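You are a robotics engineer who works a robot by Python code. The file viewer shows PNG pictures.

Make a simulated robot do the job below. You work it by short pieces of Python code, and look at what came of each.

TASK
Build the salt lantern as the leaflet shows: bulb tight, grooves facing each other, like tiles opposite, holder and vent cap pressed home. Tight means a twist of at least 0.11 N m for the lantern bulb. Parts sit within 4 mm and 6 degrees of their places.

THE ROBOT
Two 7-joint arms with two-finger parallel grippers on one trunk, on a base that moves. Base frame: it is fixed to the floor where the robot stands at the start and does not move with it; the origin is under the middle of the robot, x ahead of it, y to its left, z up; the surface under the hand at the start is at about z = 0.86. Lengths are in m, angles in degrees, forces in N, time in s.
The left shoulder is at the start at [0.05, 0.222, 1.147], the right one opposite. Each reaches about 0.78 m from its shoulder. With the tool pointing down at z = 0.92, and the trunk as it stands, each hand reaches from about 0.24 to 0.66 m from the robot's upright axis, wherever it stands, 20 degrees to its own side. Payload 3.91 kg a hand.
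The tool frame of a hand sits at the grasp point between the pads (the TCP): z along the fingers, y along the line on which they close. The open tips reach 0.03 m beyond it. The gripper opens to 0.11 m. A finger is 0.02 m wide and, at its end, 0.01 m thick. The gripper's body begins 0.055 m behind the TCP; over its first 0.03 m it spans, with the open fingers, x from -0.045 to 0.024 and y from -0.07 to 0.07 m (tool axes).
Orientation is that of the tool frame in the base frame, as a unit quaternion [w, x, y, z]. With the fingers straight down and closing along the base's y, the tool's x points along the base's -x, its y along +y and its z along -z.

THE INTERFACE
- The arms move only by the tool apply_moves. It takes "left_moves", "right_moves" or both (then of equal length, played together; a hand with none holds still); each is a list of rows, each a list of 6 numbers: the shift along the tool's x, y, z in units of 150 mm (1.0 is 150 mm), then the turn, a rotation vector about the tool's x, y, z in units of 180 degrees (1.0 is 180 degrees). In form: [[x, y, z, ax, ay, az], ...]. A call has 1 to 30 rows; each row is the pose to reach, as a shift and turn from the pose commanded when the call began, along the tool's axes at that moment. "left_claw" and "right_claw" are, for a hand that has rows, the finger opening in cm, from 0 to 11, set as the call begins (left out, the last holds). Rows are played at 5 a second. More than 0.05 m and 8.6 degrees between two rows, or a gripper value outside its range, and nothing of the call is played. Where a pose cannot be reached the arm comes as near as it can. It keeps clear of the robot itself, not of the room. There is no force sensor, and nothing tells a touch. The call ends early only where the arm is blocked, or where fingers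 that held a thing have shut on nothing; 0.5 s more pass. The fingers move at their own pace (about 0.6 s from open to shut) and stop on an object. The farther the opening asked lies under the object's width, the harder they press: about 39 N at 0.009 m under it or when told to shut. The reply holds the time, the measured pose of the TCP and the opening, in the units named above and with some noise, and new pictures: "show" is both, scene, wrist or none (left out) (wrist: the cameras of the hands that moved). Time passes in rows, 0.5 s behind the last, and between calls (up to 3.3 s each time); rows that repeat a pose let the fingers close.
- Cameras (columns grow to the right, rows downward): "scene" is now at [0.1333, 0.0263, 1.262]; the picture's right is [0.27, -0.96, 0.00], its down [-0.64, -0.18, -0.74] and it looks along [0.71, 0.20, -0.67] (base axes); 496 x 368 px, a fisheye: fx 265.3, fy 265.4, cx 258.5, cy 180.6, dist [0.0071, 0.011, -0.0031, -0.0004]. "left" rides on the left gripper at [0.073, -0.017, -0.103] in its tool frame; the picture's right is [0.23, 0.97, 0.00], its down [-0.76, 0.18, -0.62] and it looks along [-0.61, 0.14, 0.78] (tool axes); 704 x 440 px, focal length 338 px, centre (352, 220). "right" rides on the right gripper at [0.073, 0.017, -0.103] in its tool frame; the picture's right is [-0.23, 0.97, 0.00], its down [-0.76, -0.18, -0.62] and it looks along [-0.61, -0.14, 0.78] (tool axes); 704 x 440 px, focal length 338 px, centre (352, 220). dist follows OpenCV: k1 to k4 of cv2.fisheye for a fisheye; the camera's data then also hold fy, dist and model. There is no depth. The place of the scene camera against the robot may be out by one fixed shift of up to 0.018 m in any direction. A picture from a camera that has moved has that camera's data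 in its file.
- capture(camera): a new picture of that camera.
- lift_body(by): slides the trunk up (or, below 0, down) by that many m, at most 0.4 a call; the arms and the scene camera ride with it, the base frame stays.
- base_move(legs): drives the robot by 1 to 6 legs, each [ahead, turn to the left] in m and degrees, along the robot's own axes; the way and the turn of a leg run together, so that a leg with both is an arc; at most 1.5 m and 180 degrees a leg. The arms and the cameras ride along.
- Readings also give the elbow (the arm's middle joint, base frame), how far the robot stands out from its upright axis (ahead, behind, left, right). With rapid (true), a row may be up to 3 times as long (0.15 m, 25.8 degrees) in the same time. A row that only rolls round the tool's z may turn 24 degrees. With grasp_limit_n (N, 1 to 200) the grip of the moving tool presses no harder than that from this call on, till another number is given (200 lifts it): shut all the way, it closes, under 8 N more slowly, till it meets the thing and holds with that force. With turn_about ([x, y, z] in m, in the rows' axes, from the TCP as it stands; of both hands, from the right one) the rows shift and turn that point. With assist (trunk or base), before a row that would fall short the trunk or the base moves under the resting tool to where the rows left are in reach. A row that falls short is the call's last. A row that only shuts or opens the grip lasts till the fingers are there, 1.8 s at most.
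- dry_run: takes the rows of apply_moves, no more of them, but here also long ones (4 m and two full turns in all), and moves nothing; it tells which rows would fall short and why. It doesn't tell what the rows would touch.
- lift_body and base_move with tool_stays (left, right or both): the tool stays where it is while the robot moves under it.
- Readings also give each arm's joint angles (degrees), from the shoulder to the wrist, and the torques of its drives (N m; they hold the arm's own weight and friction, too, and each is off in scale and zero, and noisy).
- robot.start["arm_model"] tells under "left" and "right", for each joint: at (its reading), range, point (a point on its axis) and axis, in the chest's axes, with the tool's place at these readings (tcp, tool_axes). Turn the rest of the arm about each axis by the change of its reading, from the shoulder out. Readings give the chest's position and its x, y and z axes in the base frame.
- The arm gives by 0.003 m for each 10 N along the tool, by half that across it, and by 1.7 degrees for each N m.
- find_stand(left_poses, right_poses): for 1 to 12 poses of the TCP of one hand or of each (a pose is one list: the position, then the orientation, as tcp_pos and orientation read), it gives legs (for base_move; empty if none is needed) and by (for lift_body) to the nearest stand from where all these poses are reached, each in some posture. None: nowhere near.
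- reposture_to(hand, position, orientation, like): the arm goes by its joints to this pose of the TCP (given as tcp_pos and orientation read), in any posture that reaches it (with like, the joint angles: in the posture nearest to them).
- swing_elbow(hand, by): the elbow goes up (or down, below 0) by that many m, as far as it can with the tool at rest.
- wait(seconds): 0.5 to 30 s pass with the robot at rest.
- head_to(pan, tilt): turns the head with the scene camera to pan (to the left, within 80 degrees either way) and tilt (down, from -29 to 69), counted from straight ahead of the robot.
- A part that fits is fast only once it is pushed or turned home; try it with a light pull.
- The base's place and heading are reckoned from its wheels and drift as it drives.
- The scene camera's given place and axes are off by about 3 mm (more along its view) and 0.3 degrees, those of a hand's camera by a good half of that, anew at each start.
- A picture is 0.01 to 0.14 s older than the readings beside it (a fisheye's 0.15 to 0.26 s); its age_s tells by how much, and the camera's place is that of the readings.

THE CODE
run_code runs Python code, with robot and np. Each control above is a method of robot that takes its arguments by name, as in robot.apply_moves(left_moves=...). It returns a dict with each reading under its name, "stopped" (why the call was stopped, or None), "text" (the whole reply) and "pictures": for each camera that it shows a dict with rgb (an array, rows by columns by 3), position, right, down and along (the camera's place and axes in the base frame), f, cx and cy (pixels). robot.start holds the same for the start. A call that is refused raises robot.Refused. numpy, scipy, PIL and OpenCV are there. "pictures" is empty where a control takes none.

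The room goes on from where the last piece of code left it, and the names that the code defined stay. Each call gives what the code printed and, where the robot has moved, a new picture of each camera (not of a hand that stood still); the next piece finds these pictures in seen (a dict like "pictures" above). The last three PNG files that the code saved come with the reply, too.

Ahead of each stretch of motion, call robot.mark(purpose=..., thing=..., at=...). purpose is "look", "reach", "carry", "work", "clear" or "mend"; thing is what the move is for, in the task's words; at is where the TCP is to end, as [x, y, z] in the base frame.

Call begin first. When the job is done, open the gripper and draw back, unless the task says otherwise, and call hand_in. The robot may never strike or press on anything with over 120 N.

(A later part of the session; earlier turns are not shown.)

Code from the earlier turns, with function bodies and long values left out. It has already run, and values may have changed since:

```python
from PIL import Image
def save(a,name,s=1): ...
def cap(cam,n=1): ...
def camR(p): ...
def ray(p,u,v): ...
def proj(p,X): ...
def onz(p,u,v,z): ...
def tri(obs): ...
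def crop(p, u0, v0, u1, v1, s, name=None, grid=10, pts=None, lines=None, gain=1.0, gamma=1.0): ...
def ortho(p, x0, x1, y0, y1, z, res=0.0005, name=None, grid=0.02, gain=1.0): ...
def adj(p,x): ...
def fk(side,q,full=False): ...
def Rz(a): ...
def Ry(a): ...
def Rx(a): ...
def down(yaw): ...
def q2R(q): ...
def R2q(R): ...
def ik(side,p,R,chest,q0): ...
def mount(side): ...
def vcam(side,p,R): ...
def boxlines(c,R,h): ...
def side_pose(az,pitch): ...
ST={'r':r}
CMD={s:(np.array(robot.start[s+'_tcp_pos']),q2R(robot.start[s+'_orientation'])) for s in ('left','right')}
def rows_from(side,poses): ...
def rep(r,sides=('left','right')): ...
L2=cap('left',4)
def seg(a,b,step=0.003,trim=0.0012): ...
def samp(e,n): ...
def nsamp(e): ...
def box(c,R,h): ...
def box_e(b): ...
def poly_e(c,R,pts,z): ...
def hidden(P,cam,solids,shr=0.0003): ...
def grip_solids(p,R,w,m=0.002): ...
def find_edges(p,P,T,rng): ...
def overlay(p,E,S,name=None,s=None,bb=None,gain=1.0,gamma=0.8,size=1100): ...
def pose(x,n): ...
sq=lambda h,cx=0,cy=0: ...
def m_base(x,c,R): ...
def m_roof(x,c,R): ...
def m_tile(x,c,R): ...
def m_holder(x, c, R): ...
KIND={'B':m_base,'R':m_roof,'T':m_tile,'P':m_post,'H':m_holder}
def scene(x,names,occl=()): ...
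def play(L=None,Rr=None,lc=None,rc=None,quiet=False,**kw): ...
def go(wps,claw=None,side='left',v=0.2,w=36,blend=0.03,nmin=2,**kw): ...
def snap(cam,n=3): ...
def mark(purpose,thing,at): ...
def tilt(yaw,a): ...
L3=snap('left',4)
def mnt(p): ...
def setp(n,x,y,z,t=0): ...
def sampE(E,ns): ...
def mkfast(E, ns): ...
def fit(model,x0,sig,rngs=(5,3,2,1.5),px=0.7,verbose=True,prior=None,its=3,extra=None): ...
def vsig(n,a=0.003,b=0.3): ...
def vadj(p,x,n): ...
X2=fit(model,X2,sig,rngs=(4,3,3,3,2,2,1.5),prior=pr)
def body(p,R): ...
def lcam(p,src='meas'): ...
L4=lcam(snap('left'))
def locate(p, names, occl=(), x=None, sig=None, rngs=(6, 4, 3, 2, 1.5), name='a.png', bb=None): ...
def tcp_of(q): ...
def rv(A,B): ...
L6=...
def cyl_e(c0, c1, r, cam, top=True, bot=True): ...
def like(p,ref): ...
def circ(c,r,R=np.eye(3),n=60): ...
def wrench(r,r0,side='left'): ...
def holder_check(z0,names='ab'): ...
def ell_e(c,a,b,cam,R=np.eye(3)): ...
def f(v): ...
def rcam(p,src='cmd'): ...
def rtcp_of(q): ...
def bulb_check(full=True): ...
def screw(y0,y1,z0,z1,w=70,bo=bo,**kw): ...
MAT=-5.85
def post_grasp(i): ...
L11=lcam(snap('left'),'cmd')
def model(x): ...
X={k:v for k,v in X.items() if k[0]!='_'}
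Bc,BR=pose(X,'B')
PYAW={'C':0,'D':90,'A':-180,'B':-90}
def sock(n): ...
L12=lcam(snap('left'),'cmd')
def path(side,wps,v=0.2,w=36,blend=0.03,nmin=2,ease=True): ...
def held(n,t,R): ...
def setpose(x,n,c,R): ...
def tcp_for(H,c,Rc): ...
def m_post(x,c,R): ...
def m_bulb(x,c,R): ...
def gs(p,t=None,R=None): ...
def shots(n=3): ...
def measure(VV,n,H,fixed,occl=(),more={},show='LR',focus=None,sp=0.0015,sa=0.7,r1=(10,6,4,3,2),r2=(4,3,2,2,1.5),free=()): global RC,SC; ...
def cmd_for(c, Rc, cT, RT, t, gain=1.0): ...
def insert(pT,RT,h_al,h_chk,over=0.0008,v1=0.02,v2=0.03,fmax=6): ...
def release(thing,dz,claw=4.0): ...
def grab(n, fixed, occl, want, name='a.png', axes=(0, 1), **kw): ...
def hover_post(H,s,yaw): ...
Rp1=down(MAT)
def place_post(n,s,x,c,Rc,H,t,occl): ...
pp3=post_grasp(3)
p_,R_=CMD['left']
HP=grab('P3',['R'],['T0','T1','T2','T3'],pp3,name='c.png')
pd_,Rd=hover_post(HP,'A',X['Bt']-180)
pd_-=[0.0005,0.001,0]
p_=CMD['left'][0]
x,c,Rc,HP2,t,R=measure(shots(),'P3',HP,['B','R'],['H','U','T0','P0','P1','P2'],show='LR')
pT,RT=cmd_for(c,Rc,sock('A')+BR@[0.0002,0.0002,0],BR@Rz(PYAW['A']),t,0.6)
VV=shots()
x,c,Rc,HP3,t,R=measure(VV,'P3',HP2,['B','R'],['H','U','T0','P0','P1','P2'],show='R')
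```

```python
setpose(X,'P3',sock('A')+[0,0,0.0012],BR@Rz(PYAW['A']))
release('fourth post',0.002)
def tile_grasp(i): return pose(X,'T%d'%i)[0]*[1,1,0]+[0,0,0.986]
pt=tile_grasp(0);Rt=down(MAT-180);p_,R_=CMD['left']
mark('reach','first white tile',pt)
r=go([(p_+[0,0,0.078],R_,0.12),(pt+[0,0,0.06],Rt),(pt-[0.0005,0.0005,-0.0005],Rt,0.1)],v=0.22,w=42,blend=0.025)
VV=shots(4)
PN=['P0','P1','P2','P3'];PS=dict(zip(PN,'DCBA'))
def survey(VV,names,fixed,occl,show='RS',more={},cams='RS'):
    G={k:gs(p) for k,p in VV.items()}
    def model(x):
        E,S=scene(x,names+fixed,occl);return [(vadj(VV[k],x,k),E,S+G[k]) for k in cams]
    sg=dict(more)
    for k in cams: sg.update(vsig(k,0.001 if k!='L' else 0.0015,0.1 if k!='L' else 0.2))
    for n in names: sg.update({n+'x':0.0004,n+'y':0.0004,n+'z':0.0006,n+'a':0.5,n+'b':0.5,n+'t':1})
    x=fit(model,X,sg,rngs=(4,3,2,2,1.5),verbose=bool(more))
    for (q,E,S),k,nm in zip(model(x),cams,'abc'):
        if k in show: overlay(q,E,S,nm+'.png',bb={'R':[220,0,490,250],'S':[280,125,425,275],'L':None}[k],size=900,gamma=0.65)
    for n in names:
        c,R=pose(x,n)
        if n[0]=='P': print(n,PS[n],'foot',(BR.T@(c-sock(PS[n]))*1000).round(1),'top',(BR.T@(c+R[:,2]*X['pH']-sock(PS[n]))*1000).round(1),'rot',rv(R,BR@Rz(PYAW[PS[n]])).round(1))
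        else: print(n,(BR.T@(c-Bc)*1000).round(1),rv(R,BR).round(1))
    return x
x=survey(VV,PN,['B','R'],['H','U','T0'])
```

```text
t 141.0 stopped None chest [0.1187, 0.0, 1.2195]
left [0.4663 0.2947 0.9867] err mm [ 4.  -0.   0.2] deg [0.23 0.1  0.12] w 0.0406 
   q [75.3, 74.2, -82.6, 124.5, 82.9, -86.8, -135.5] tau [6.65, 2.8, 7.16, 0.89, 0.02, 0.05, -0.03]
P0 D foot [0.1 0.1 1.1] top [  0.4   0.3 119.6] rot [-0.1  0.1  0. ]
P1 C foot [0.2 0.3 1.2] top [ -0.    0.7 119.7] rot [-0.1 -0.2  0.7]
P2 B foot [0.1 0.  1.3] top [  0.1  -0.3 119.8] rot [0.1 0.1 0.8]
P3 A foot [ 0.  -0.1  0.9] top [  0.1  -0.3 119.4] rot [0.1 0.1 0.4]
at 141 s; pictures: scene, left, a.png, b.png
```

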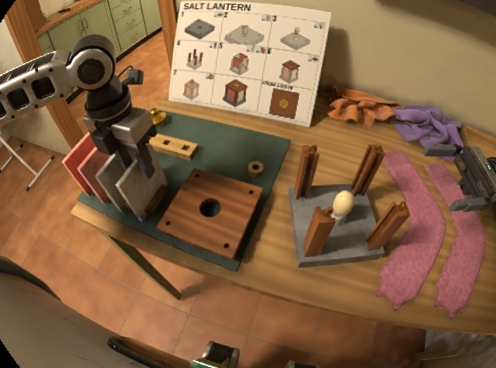

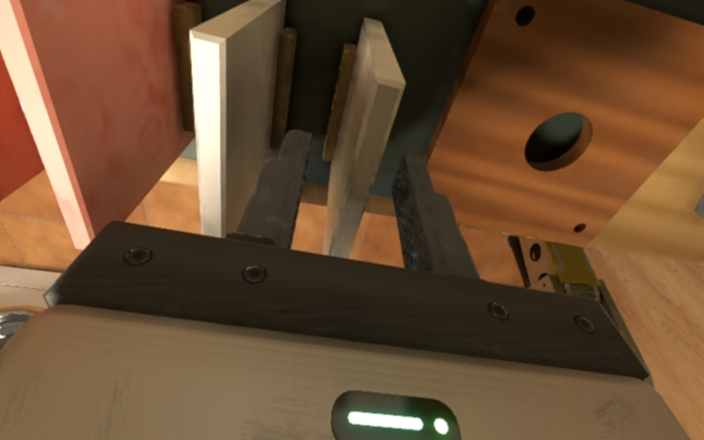

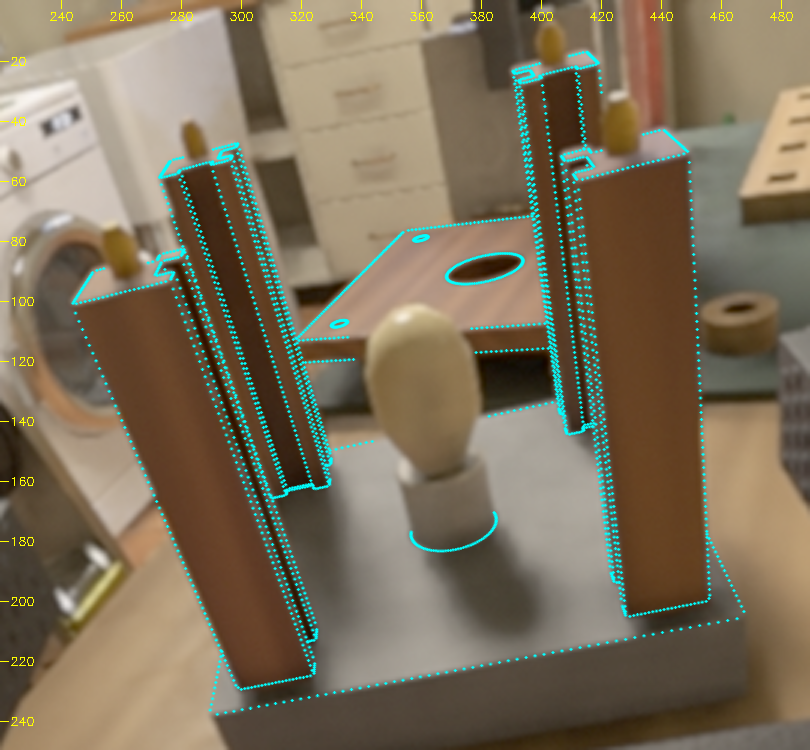

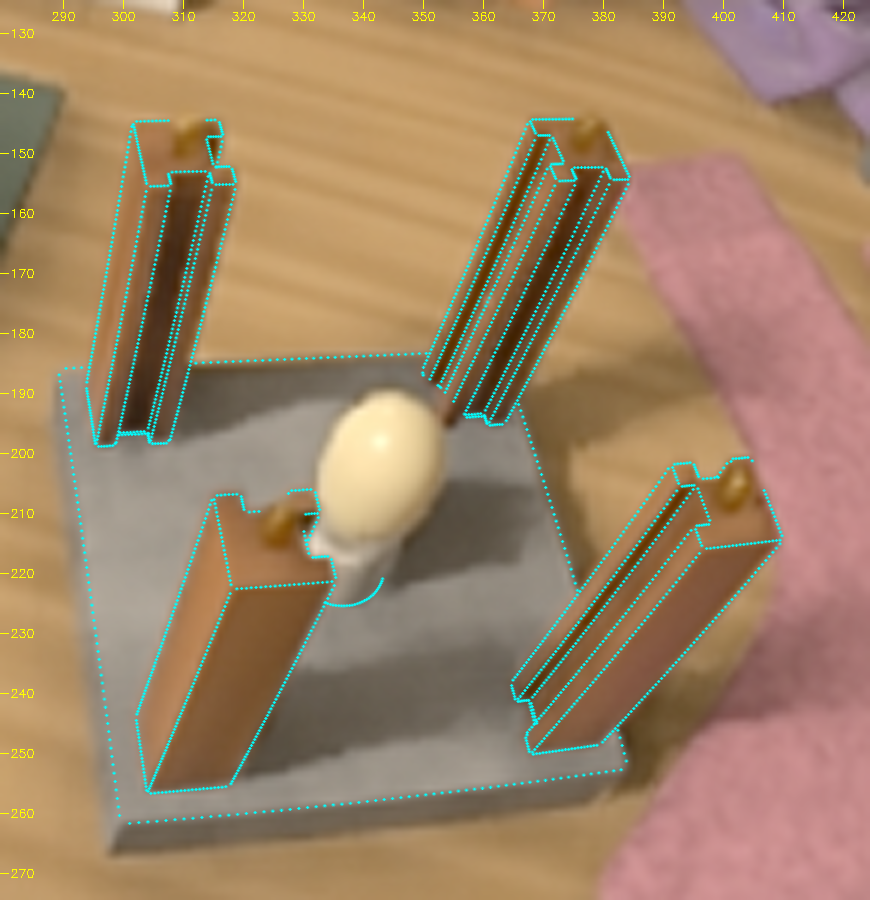

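```python
def m_tile(x,c,R):
    h=x['tT']/2;H=x['tH'];a=x['cy_'];b=x['cz_'];l=x['tL']/2
    pts=[(-h+a,0),(h-a,0),(h,b),(h,H-b),(h-a,H),(-h+a,H),(-h,H-b),(-h,b)]
    P=[[c+R@np.array([s*l,y,z]) for y,z in pts] for s in (-1,1)]
    E=[seg(Q[i],Q[(i+1)%8]) for Q in P for i in (0,2,4,6)]+[seg(P[0][i],P[1][i]) for i in range(8)]
    return E,[box(c+R[:,2]*H/2,R,[l,h,H/2-b]),box(c+R[:,2]*H/2,R,[l,h-a,H/2]),box(c+R[:,2]*H/2,R,[l,h-a/2,H/2-b/2])]
KIND['T']=m_tile;X.update(cy_=0.0015,cz_=0.002,tH=0.118)
for i in range(4): X['T%dz'%i]=0.8665;X['T%dt'%i]=MAT
Lt=VV['L']
q=locate(Lt,['R','T0','T1','T2'],['T3'],rngs=(14,10,6,4,3,2),sig=vsig('c',0.002,0.2),name=None)
TV={'a':q}
for k,p in (('b',L4),('c',L12),('d',L11),('e',lcam(L3)),('f',lcam(L2))): TV[k]=p
Xr=dict(X2);GG={k:grip_solids(*p['meas']['left'],p['w']['left'],0.003) for k,p in TV.items()}
for k in 'bcdef': GG[k]+=scene({**X,**{a:b for a,b in X2.items() if a[0] in 'PH' and len(a)<4}},[],PN+['H'])[1]
def model(x):
    E,S=scene(x,['R','T0','T1','T2','T3']);return [(vadj(p,x,k),E,S+GG[k]) for k,p in TV.items()]
sg={'tT':.001,'tL':.001,'tH':.001,'cy_':.0005,'cz_':.0007}
for k in TV: sg.update(vsig(k,0.0012,0.15))
for i in range(4): sg.update({'T%d%s'%(i,a):0.0007 for a in 'xyz'})
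x=fit(model,X,sg,rngs=(6,4,3,2,2,1.5))
M=model(x);overlay(*M[0],'a.png',bb=[170,0,450,260],gamma=0.7);overlay(*M[2],'b.png',bb=[0,0,230,170],gamma=0.7,size=700);crop(Lt,340,5,420,105,9,'c.png',gamma=0.7)
```

```text
cam corr mm/deg [ 5.5175  1.0139 -0.0849 -0.2683  0.1043 -0.1247]
n [403, 129, 146, 165, 276, 614] median px 0.23
tT=0.0103(0.0000)  tL=0.1004(0.0001)  tH=0.1201(0.0002)  cy_=0.0010(0.0000)  cz_=0.0020(0.0001)  T0x=0.4626(0.0001)  T0y=0.2952(0.0001)  T0z=0.8660(0.0003)  T1x=0.4682(0.0001)  T1y=0.3495(0.0001)  T1z=0.8662(0.0003)  T2x=0.4738(0.0002)  T2y=0.4037(0.0002)  T2z=0.8663(0.0003)  T3x=0.4795(0.0002)  T3y=0.4582(0.0003)  T3z=0.8656(0.0004)
at 141 s; pictures: a.png, b.png, c.png
```

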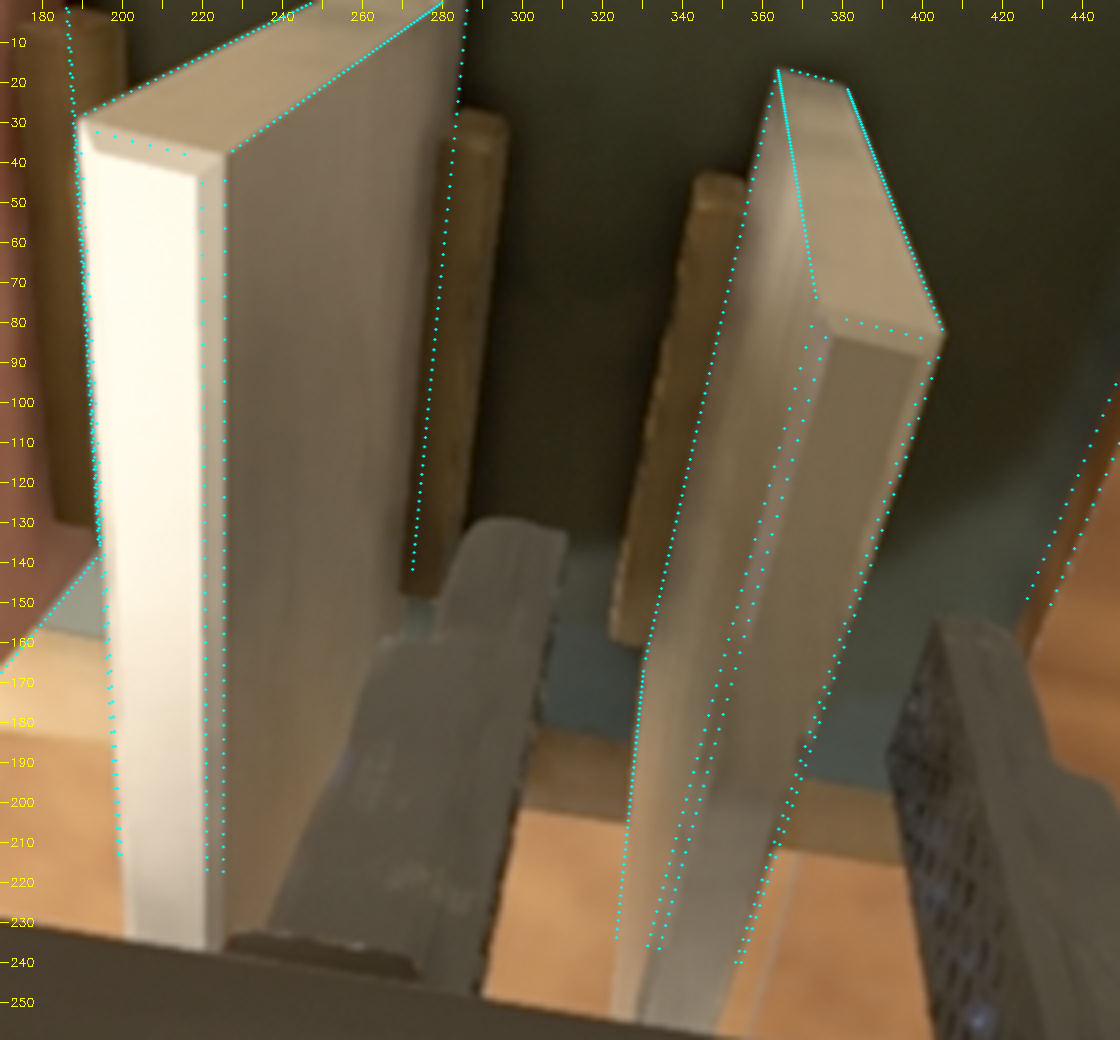

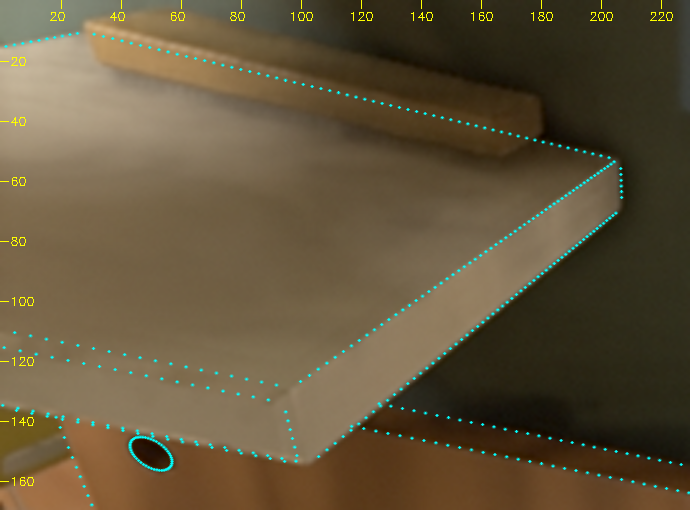

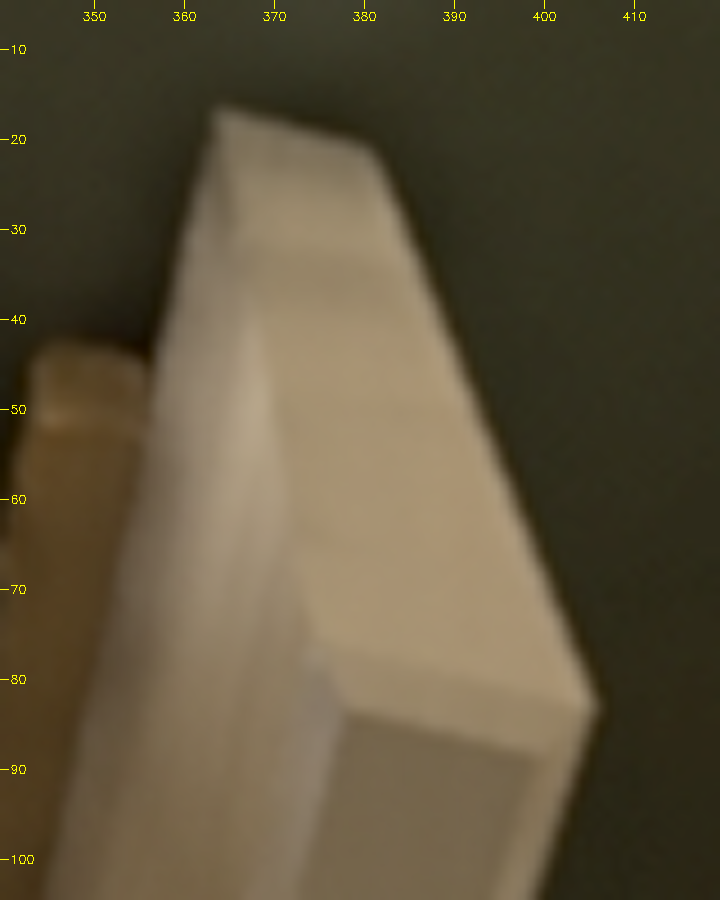

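```python
def m_tile(x,c,R):
    h=x['tT']/2;H=x['tH'];a=x['cy_'];b=x['cz_'];l=x['tL']/2
    rc=lambda l,h:[(-l,-h),(l,-h),(l,h),(-l,h)]
    E=poly_e(c,R,rc(l,h),b)+poly_e(c,R,rc(l,h),H-b)+poly_e(c,R,rc(l-a,h-a),H)+[seg(c+R@np.array([u,v,b]),c+R@np.array([u,v,H-b])) for u,v in rc(l,h)]
    return E,[box(c+R[:,2]*H/2,R,[l,h,H/2-b]),box(c+R[:,2]*H/2,R,[l-a,h-a,H/2]),box(c+R[:,2]*H/2,R,[l-a/2,h-a/2,H/2-b/2])]
KIND['T']=m_tile
x['cz_']=0.0015;x['cy_']=0.0012;x['tH']=0.119
x=fit(model,x,sg,rngs=(3,2,2,1.5),prior={k:0 for k in sg if k[0]=='_'})
X.update({k:v for k,v in x.items() if k[0]!='_'})
def grab(n,fixed,occl,want,name='a.png',axes=(0,1),**kw):
    q=locate(lcam(snap('left'),'meas'),[n]+fixed,occl,rngs=(14,10,6,4,3,2,1.5),sig=vsig('c',0.0015,0.2),name=None)
    t,R=tcp_of(q);e=R.T@(want-t);print('before: tcp by vision - cmd',(t-CMD['left'][0])*1000,rv(R,CMD['left'][1]),'trim',e*1000)
    assert np.abs(e).max()<0.008
    d=np.zeros(3)
    for a in axes:
        if abs(e[a])>(0.0015 if a==0 else 0.0006): d[a]=e[a]
    if np.abs(d).max()>0.003:
        play(L=[(CMD['left'][0]+R@d,CMD['left'][1])],lc=ST['r']['left_grip_width']*100-1.5,quiet=True);d*=0
    r=play(L=[(CMD['left'][0]+R@d,CMD['left'][1])],lc=0,**kw)
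    q=locate(lcam(snap('left'),'meas'),[n]+fixed,occl,rngs=(14,10,6,4,3,2,1.5),sig=vsig('c',0.0015,0.2),name=name)
    t,R=tcp_of(q);H=held(n,t,R);print('held',H[0]);return H
HT=grab('T0',['R','T1','T2'],['T3'],tile_grasp(0))
```

```text
n [420, 147, 150, 169, 284, 648] median px 0.24
tT=0.0103(0.0000)  tL=0.1005(0.0001)  tH=0.1202(0.0003)  cy_=0.0012(0.0000)  cz_=0.0020(0.0001)  T0x=0.4627(0.0001)  T0y=0.2952(0.0001)  T0z=0.8659(0.0003)  T1x=0.4682(0.0001)  T1y=0.3496(0.0001)  T1z=0.8659(0.0003)  T2x=0.4740(0.0002)  T2y=0.4041(0.0002)  T2z=0.8654(0.0003)  T3x=0.4796(0.0002)  T3y=0.4586(0.0003)  T3z=0.8653(0.0004)
cam corr mm/deg [ 1.4288  1.1607  0.7856 -0.1669  0.1221  0.0365]
before: tcp by vision - cmd [5.1713 0.8378 1.2061] [0.0961 0.2532 0.167 ] trim [-4.7309  0.8093  1.7267]
t 142.4 stopped None chest [0.1188, 0.0, 1.2195]
left [0.4592 0.2939 0.986 ] err mm [ 1.7 -0.5 -0.5] deg [ 0.34 -0.02  0.12] w 0.0097 
   q [75.0, 74.8, -82.7, 125.9, 82.6, -86.7, -134.6] tau [6.7, 1.6, 6.94, 1.17, 0.14, 0.04, 0.02]
cam corr mm/deg [ 2.5925  0.548   0.4176 -0.3053  0.1327 -0.0575]
held [ 0.0019 -0.0008  0.1209]
at 142 s; pictures: scene, left, a.png
```

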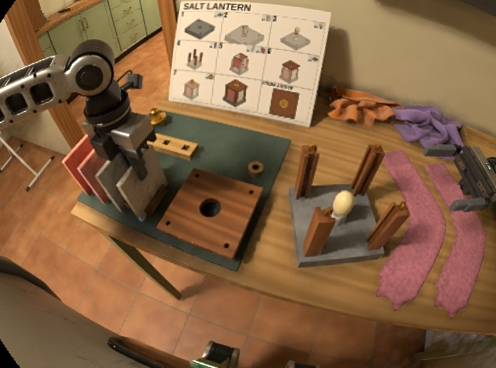

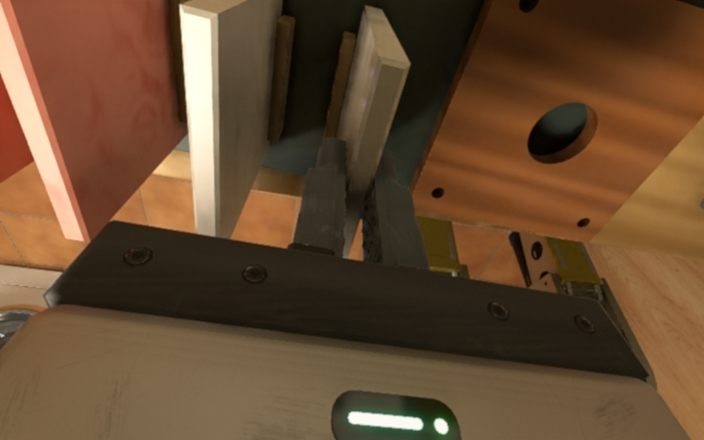

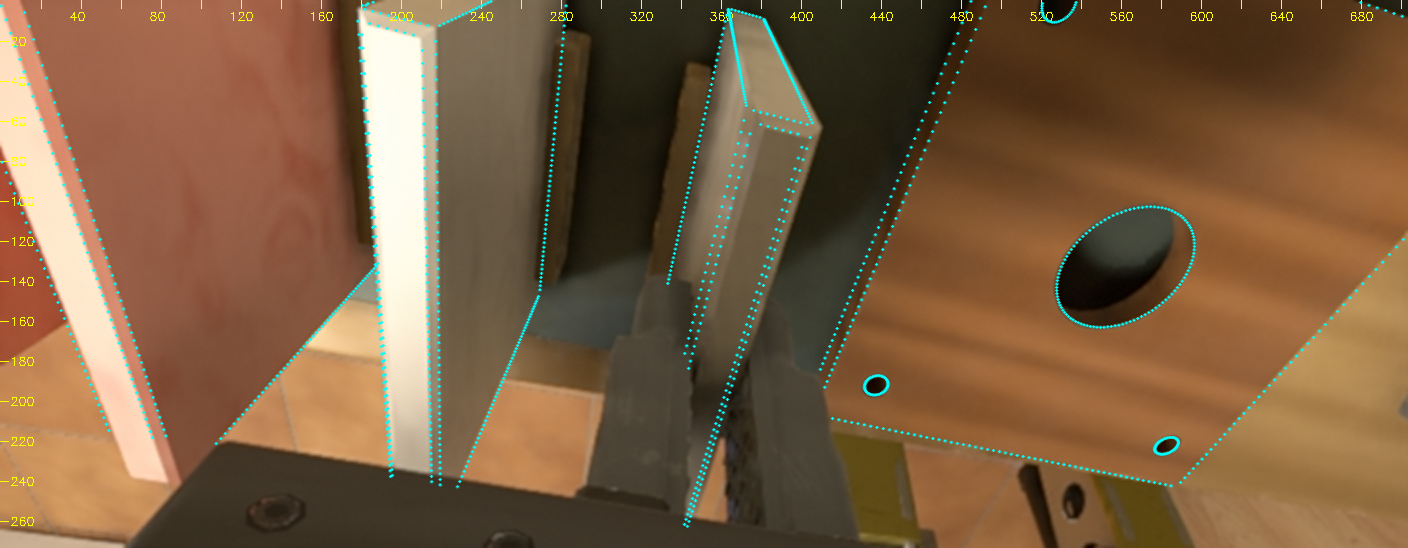

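```python
ZP=Bc[2]+0.0012+X['pH']
SLOT={'AD':(0,1),'BC':(0,-1),'CD':(1,0),'AB':(-1,0)}
def slot(s): return Bc+BR@np.r_[np.array(SLOT[s])*X['sp']/2,0]+BR@[0.00015,0.0001,0]
def hover_tile(H,s,yaw,h=0.015):
    R=down(yaw);return slot(s)*[1,1,0]+[0,0,ZP+h]-R@(H[0]*[1,0,1])-[0.001,0.0008,0],R
pd_,Rd=hover_tile(HT,'AD',X['Bt']-180);p_,R_=CMD['left']
mark('carry','first white tile',pd_-[0,0,0.135])
r=go([(p_+[0,0,0.025],R_,0.06),(p_+[0,0,0.08],R_,0.15),(np.array([0.47,0.13,pd_[2]+0.015]),down(-172)),(pd_+[0,0,0.015],Rd,0.15),(pd_,Rd,0.05)],v=0.18,w=42,blend=0.025)
VV=shots()
x,c,Rc,HT2,t,R=measure(VV,'T0',HT,['B','R']+PN,['H','U'],show='LRS')
print('bottom - slot',BR.T@(c-slot('AD'))*1000-[0,0,(ZP-Bc[2])*1000],'rot (base axes)',BR.T@rv(Rc,BR),HT2[0])
```

```text
t 146.3 stopped None chest [0.1183, -0.0002, 1.2161]
left [ 0.4804 -0.0084  1.1436] err mm [-1.2  0.6  0.5] deg [0.11 0.02 0.07] w 0.0097 
   q [104.9, 14.2, -83.9, 100.6, 106.2, -96.8, -74.9] tau [10.63, 0.9, 8.45, -1.16, 0.06, -0.05, -0.14]
n [657, 772, 973] median px 0.27
T0x=0.4825(0.0002)  T0y=-0.0069(0.0001)  T0z=1.0207(0.0001)  T0a=0.3337(0.0751)  T0b=-0.0885(0.0883)  T0t=16.6093(0.1021)
tcp by vision - cmd [-0.2373  1.5771  0.7367] [-0.045   0.1329  0.0673]
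bottom - slot [-1.5683  1.3166 13.5285] rot (base axes) [ 0.2942 -0.1808 -0.2302] [ 0.0016 -0.0002  0.1231]
at 146 s; pictures: scene, left, a.png, b.png, c.png
```

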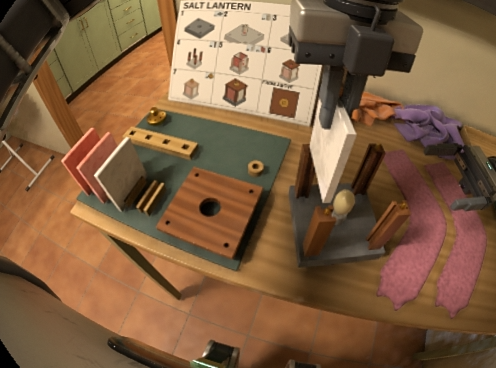

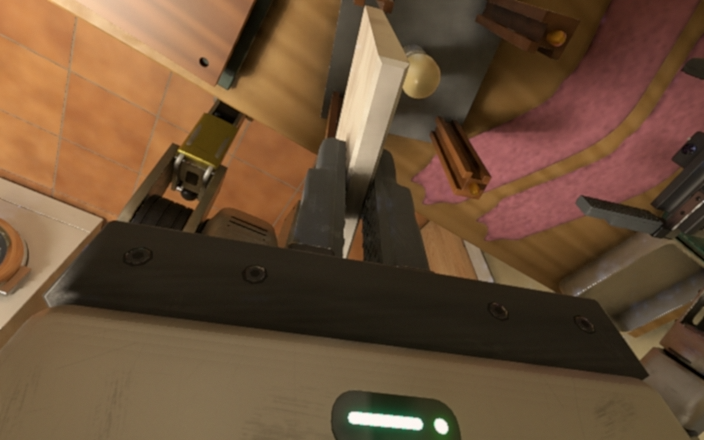

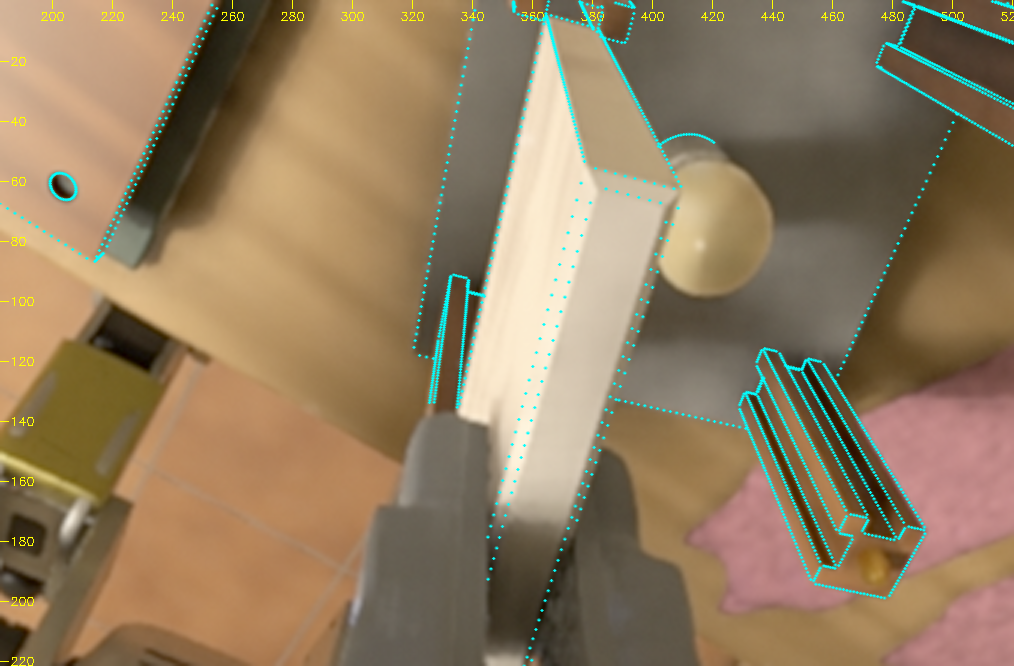

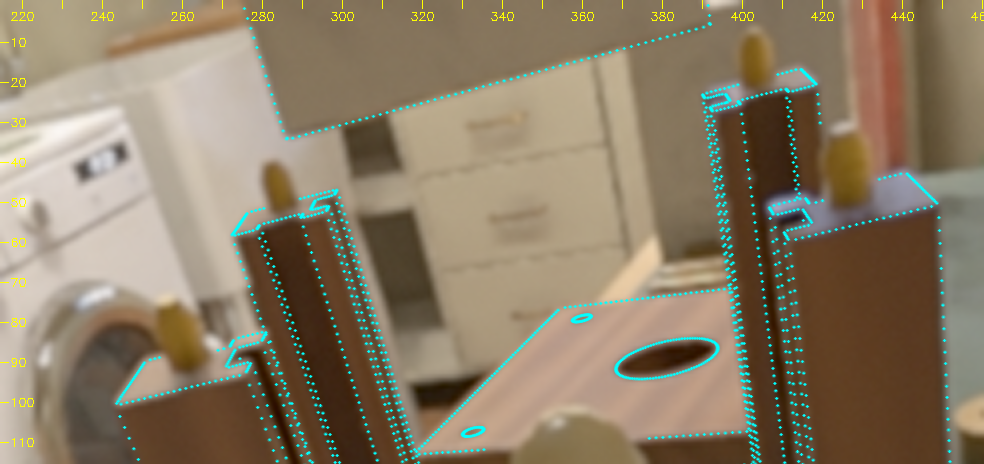

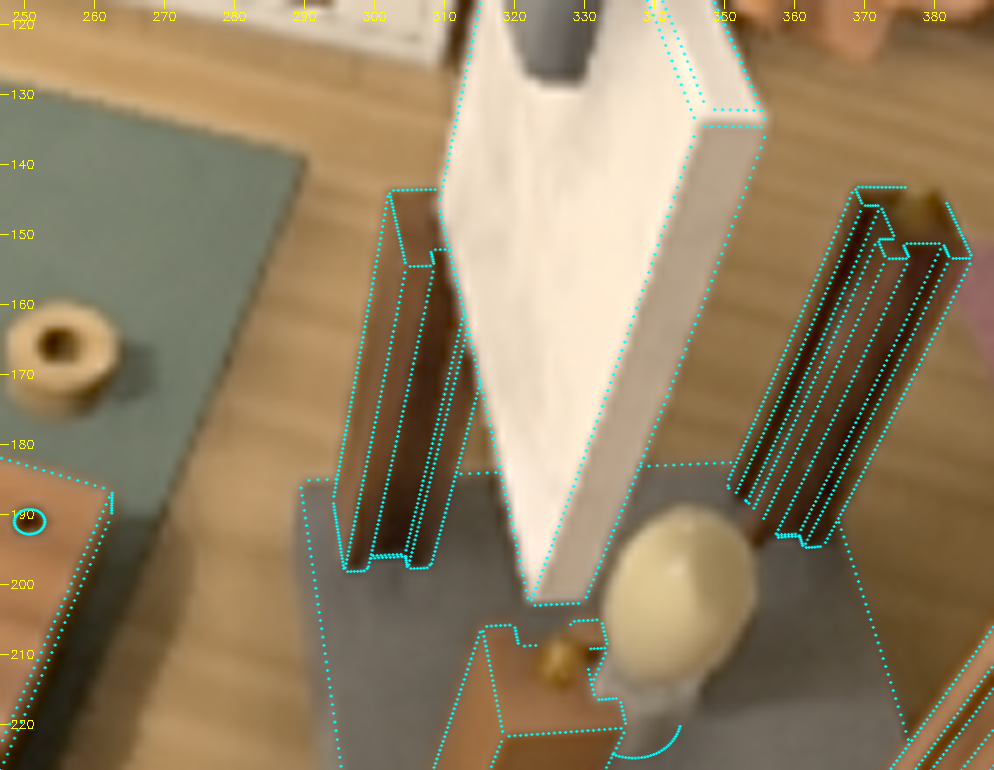

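```python
Image.fromarray(np.hstack([crop(VV['R'],268,15,312,62,14,gamma=0.7),crop(VV['R'],372,0,424,47,14,gamma=0.7)])).save('c.png')
def tile_target(s,Rc):
    k=np.round(rv(Rc,BR)[2]/90);return slot(s)*[1,1,0]+[0,0,ZP-X['cz_']],BR@Rz(90*k)
def tile_err(s,c,Rc):
    cT,RT=tile_target(s,Rc);e=BR.T@(c-cT);print('lower edge - mouth',e*1000,'rot (base axes)',BR.T@rv(Rc,RT));return e
pT,RT=cmd_for(c,Rc,*tile_target('AD',Rc),t,0.8)
r=go([(pT+[0,0,0.004],RT)],v=0.03)
VV=shots(4)
x,c,Rc,HT2,t,R=measure(VV,'T0',HT2,['B','R']+PN,['H','U'],show='RS',more={'tL':0.001,'tT':0.0005,'tH':0.002})
e=tile_err('AD',c,Rc);print(HT2[0])
```

```text
t 147.5 stopped None chest [0.1183, -0.0002, 1.2161]
left [ 0.4834 -0.0093  1.1305] err mm [-0.2 -0.  -1.1] deg [-0.09 -0.01 -0.12] w 0.0097 
   q [103.4, 14.6, -84.7, 101.0, 104.5, -95.5, -75.2] tau [10.78, 0.53, 8.57, -1.08, 0.03, 0.01, -0.09]
n [669, 777, 978] median px 0.27
T0x=0.4862(0.0002)  T0y=-0.0077(0.0001)  T0z=1.0082(0.0002)  T0a=-0.2289(0.0904)  T0b=-0.2491(0.0959)  T0t=16.6650(0.1010)  tL=0.1010(0.0003)  tT=0.0100(0.0001)  tH=0.1212(0.0005)
tcp by vision - cmd [ 1.1087  1.9186 -0.1967] [-0.3265 -0.0242 -0.0931]
lower edge - mouth [ 1.7178 -0.5742  3.0162] rot (base axes) [-0.291  -0.1726 -0.1745]
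[ 0.0018 -0.0004  0.1231]
at 148 s; pictures: scene, left, b.png, c.png
```

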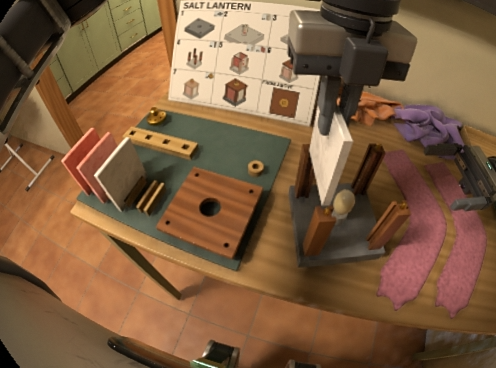

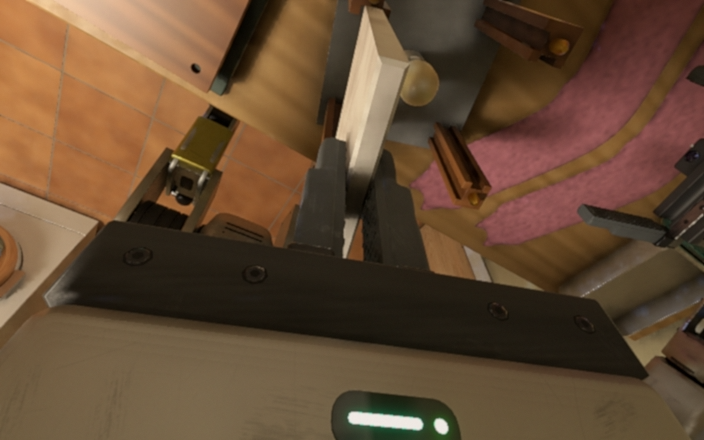

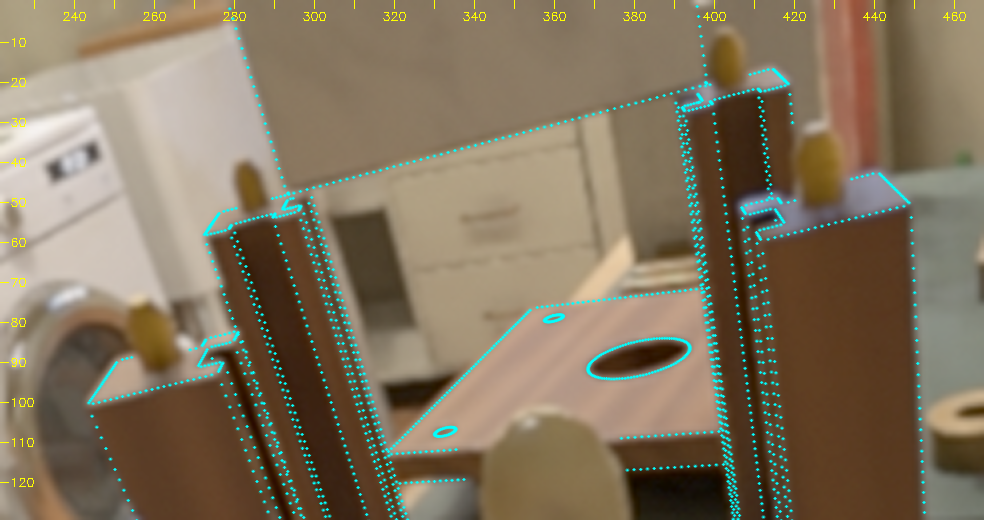

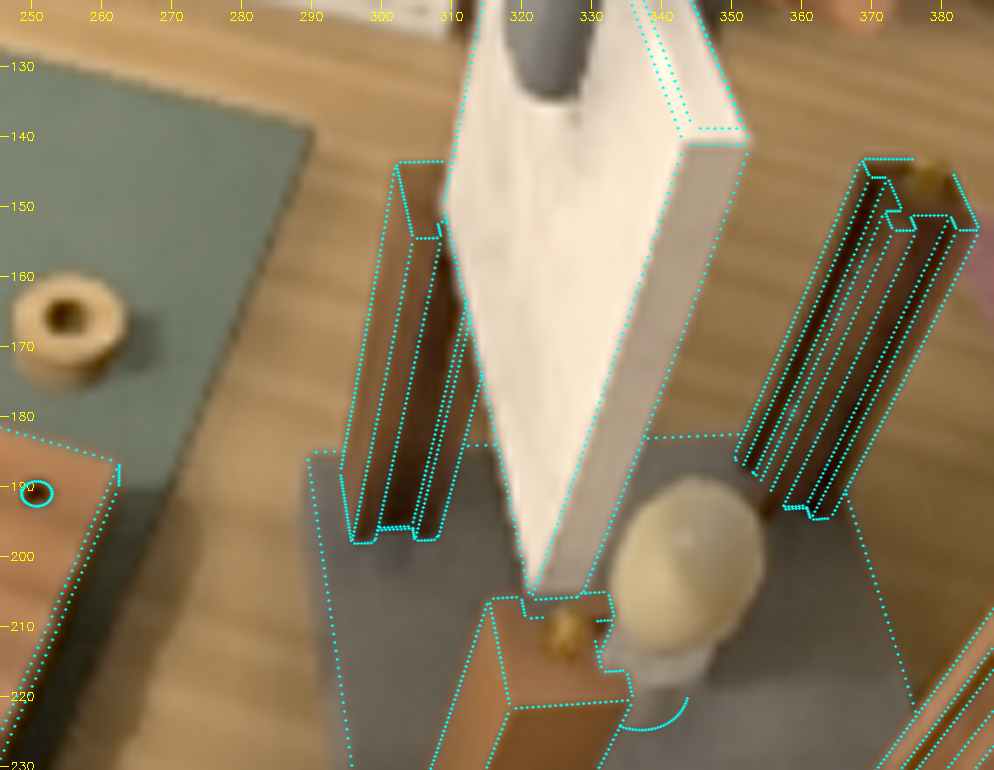

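```python
X.update(tT=0.0101,tL=0.1007,tH=0.1208)
pT,RT=cmd_for(c,Rc,*tile_target('AD',Rc),t,0.0)
r=go([(pT+[0,0,0.0025],RT)],v=0.02,nmin=1)
VV=shots(4)
x,c,Rc,HT2,t,R=measure(VV,'T0',HT2,['B','R']+PN,['H','U'],show='')
e=tile_err('AD',c,Rc);print(HT2[0])
Image.fromarray(np.hstack([crop(VV['R'],268,28,312,75,14,gamma=0.7),crop(VV['R'],372,0,424,47,14,gamma=0.7)])).save('a.png')
Image.fromarray(np.hstack([crop(VV['S'],305,185,345,225,16,gamma=0.7),crop(VV['L'],345,0,400,40,16,gamma=0.7)])).save('b.png')
```

```text
t 148.0 stopped None chest [0.1182, -0.0001, 1.2161]
left [ 0.4813 -0.0082  1.1307] err mm [-0.5  1.  -0.4] deg [-0.09 -0.01 -0.12] w 0.0097 
   q [103.4, 14.7, -84.7, 101.6, 104.5, -95.3, -74.8] tau [10.82, 1.79, 8.73, -0.76, 0.02, 0.02, -0.03]
n [663, 777, 971] median px 0.29
T0x=0.4843(0.0002)  T0y=-0.0080(0.0001)  T0z=1.0077(0.0002)  T0a=-0.0652(0.0809)  T0b=-0.1158(0.0963)  T0t=16.6170(0.1034)
tcp by vision - cmd [ 1.1123  1.296  -0.6109] [-0.1135  0.0602 -0.2137]
lower edge - mouth [-0.2493 -0.2912  2.4375] rot (base axes) [-0.0957 -0.0921 -0.2225]
[ 0.0017 -0.0002  0.1228]
at 148 s; pictures: scene, a.png, b.png
```

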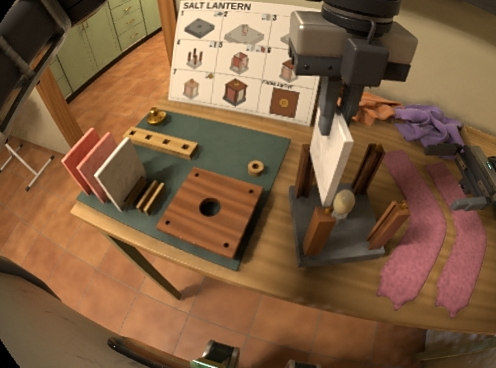

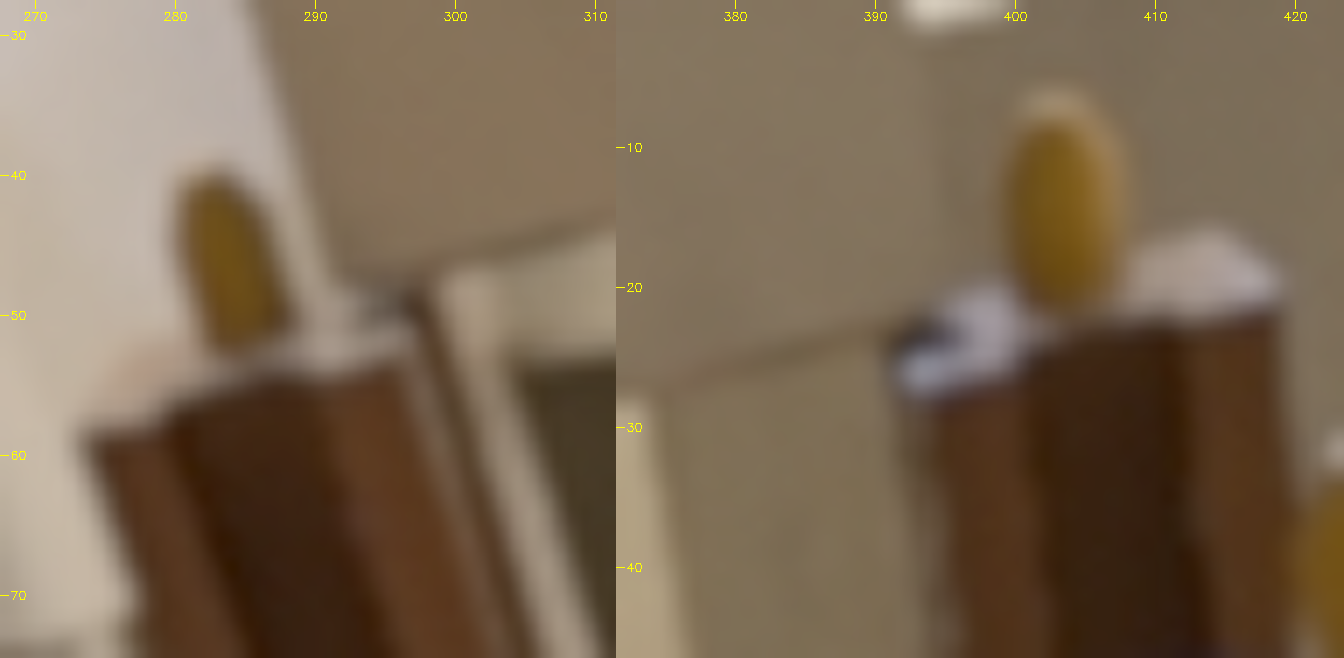

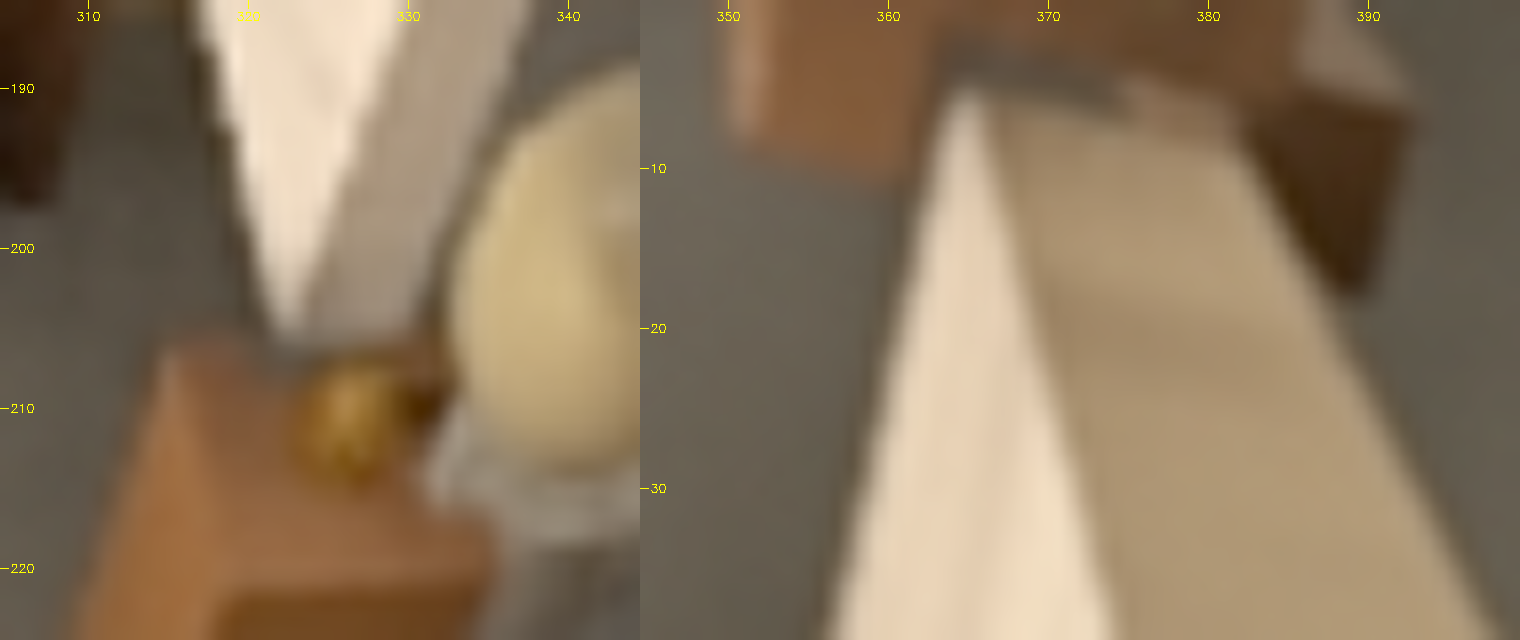

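```python
r0=ST['r']
pT,RT=cmd_for(c,Rc,*tile_target('AD',Rc),t,0.0)
r=go([(pT-[0,0,0.005],RT)],v=0.02)
print(wrench(r,r0))
VV=shots()
x,c,Rc,HT3,t,R=measure(VV,'T0',HT2,['B','R']+PN,['H','U'],show='R')
e=tile_err('AD',c,Rc);print(HT3[0])
```

```text
t 149.0 stopped None chest [0.1183, -0.0001, 1.2161]
left [ 0.4817 -0.0079  1.1241] err mm [-0.3  1.   0.5] deg [-0.11  0.11 -0.12] w 0.0097 
   q [102.7, 14.8, -85.2, 101.9, 103.8, -94.8, -74.7] tau [10.76, 1.77, 8.74, -1.06, 0.03, -0.01, -0.11]
[ 0.74  0.08  0.25  0.01  0.14 -0.08]
n [663, 756, 969] median px 0.28
T0x=0.4843(0.0002)  T0y=-0.0079(0.0001)  T0z=1.0012(0.0002)  T0a=-0.1353(0.0803)  T0b=-0.1946(0.0932)  T0t=16.7059(0.1053)
tcp by vision - cmd [0.8724 1.2291 0.5587] [-0.1811  0.0384 -0.132 ]
lower edge - mouth [-0.1986 -0.2017 -4.0696] rot (base axes) [-0.1856 -0.1473 -0.1336]
[ 0.0018 -0.0002  0.123 ]
at 149 s; pictures: scene, left, b.png
```

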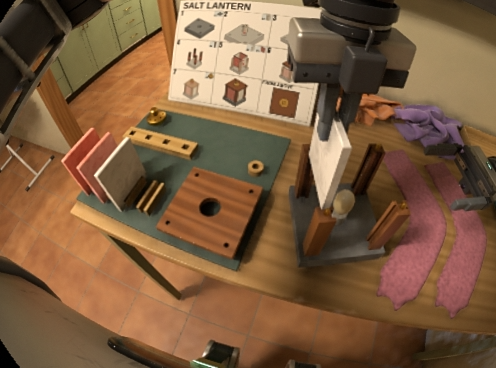

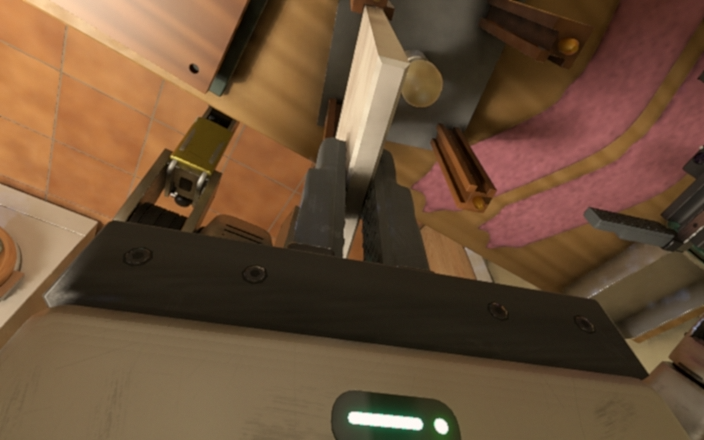

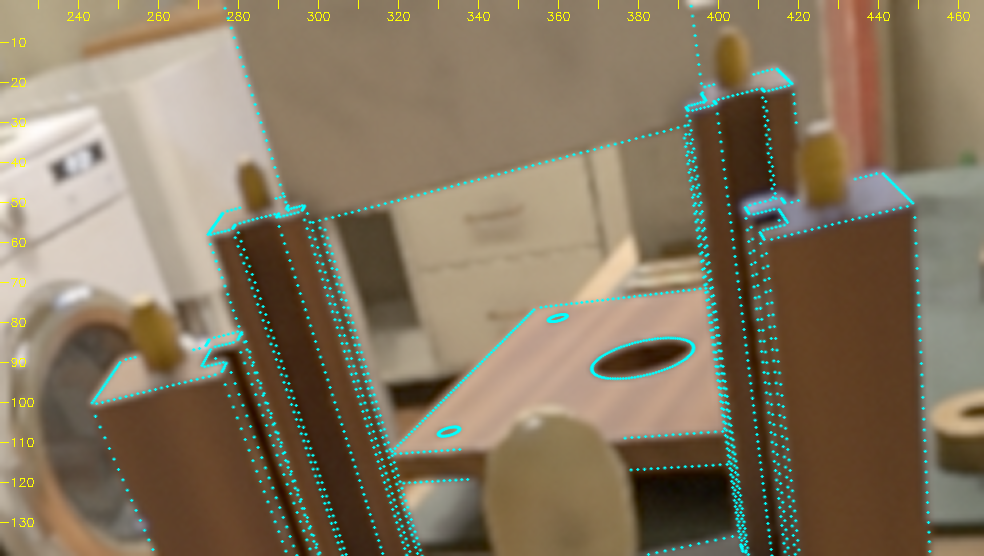

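```python
def slide_down(s,c,Rc,t):
    cT,RT_=tile_target(s,Rc);cT[2]=Bc[2]
    pT,RT=cmd_for(c,Rc,cT,RT_,t,0.0);r0=ST['r']
    r=go([(pT+[0,0,0.008],RT,0.07),(pT-[0,0,0.0005],RT,0.02)],v=0.07,blend=0.003);print('force',wrench(r,r0));return r
r=slide_down('AD',c,Rc,t)
VV=shots()
x,c,Rc,HT3,t,R=measure(VV,'T0',HT3,['B','R']+PN,['H','U'],show='RS',focus=Bc+[0,0,0.07])
print('bottom - base',BR.T@(c-slot('AD'))*1000,HT3[0])
```

```text
t 151.6 stopped None chest [0.1182, -0.0001, 1.216]
left [ 0.4839 -0.0085  1.0088] err mm [ 1.8  0.1 -0.7] deg [ 0.01  0.12 -0.12] w 0.0097 
   q [92.8, 14.7, -96.1, 104.4, 91.5, -83.9, -73.5] tau [11.15, 0.63, 9.08, -0.02, -0.14, 0.25, -0.04]
force [-2.03 -1.75  0.11  0.07 -0.55  0.06]
n [497, 613, 680] median px 0.28
T0x=0.4850(0.0004)  T0y=-0.0081(0.0002)  T0z=0.8886(0.0002)  T0a=-0.1716(0.0934)  T0b=0.0578(0.1781)  T0t=16.5966(0.1450)
tcp by vision - cmd [2.0895 0.6465 0.845 ] [-0.0767  0.0852 -0.0983]
bottom - base [ 0.4642 -0.5711  1.1371] [ 0.0013 -0.0002  0.1217]
at 152 s; pictures: scene, left, b.png, c.png
```

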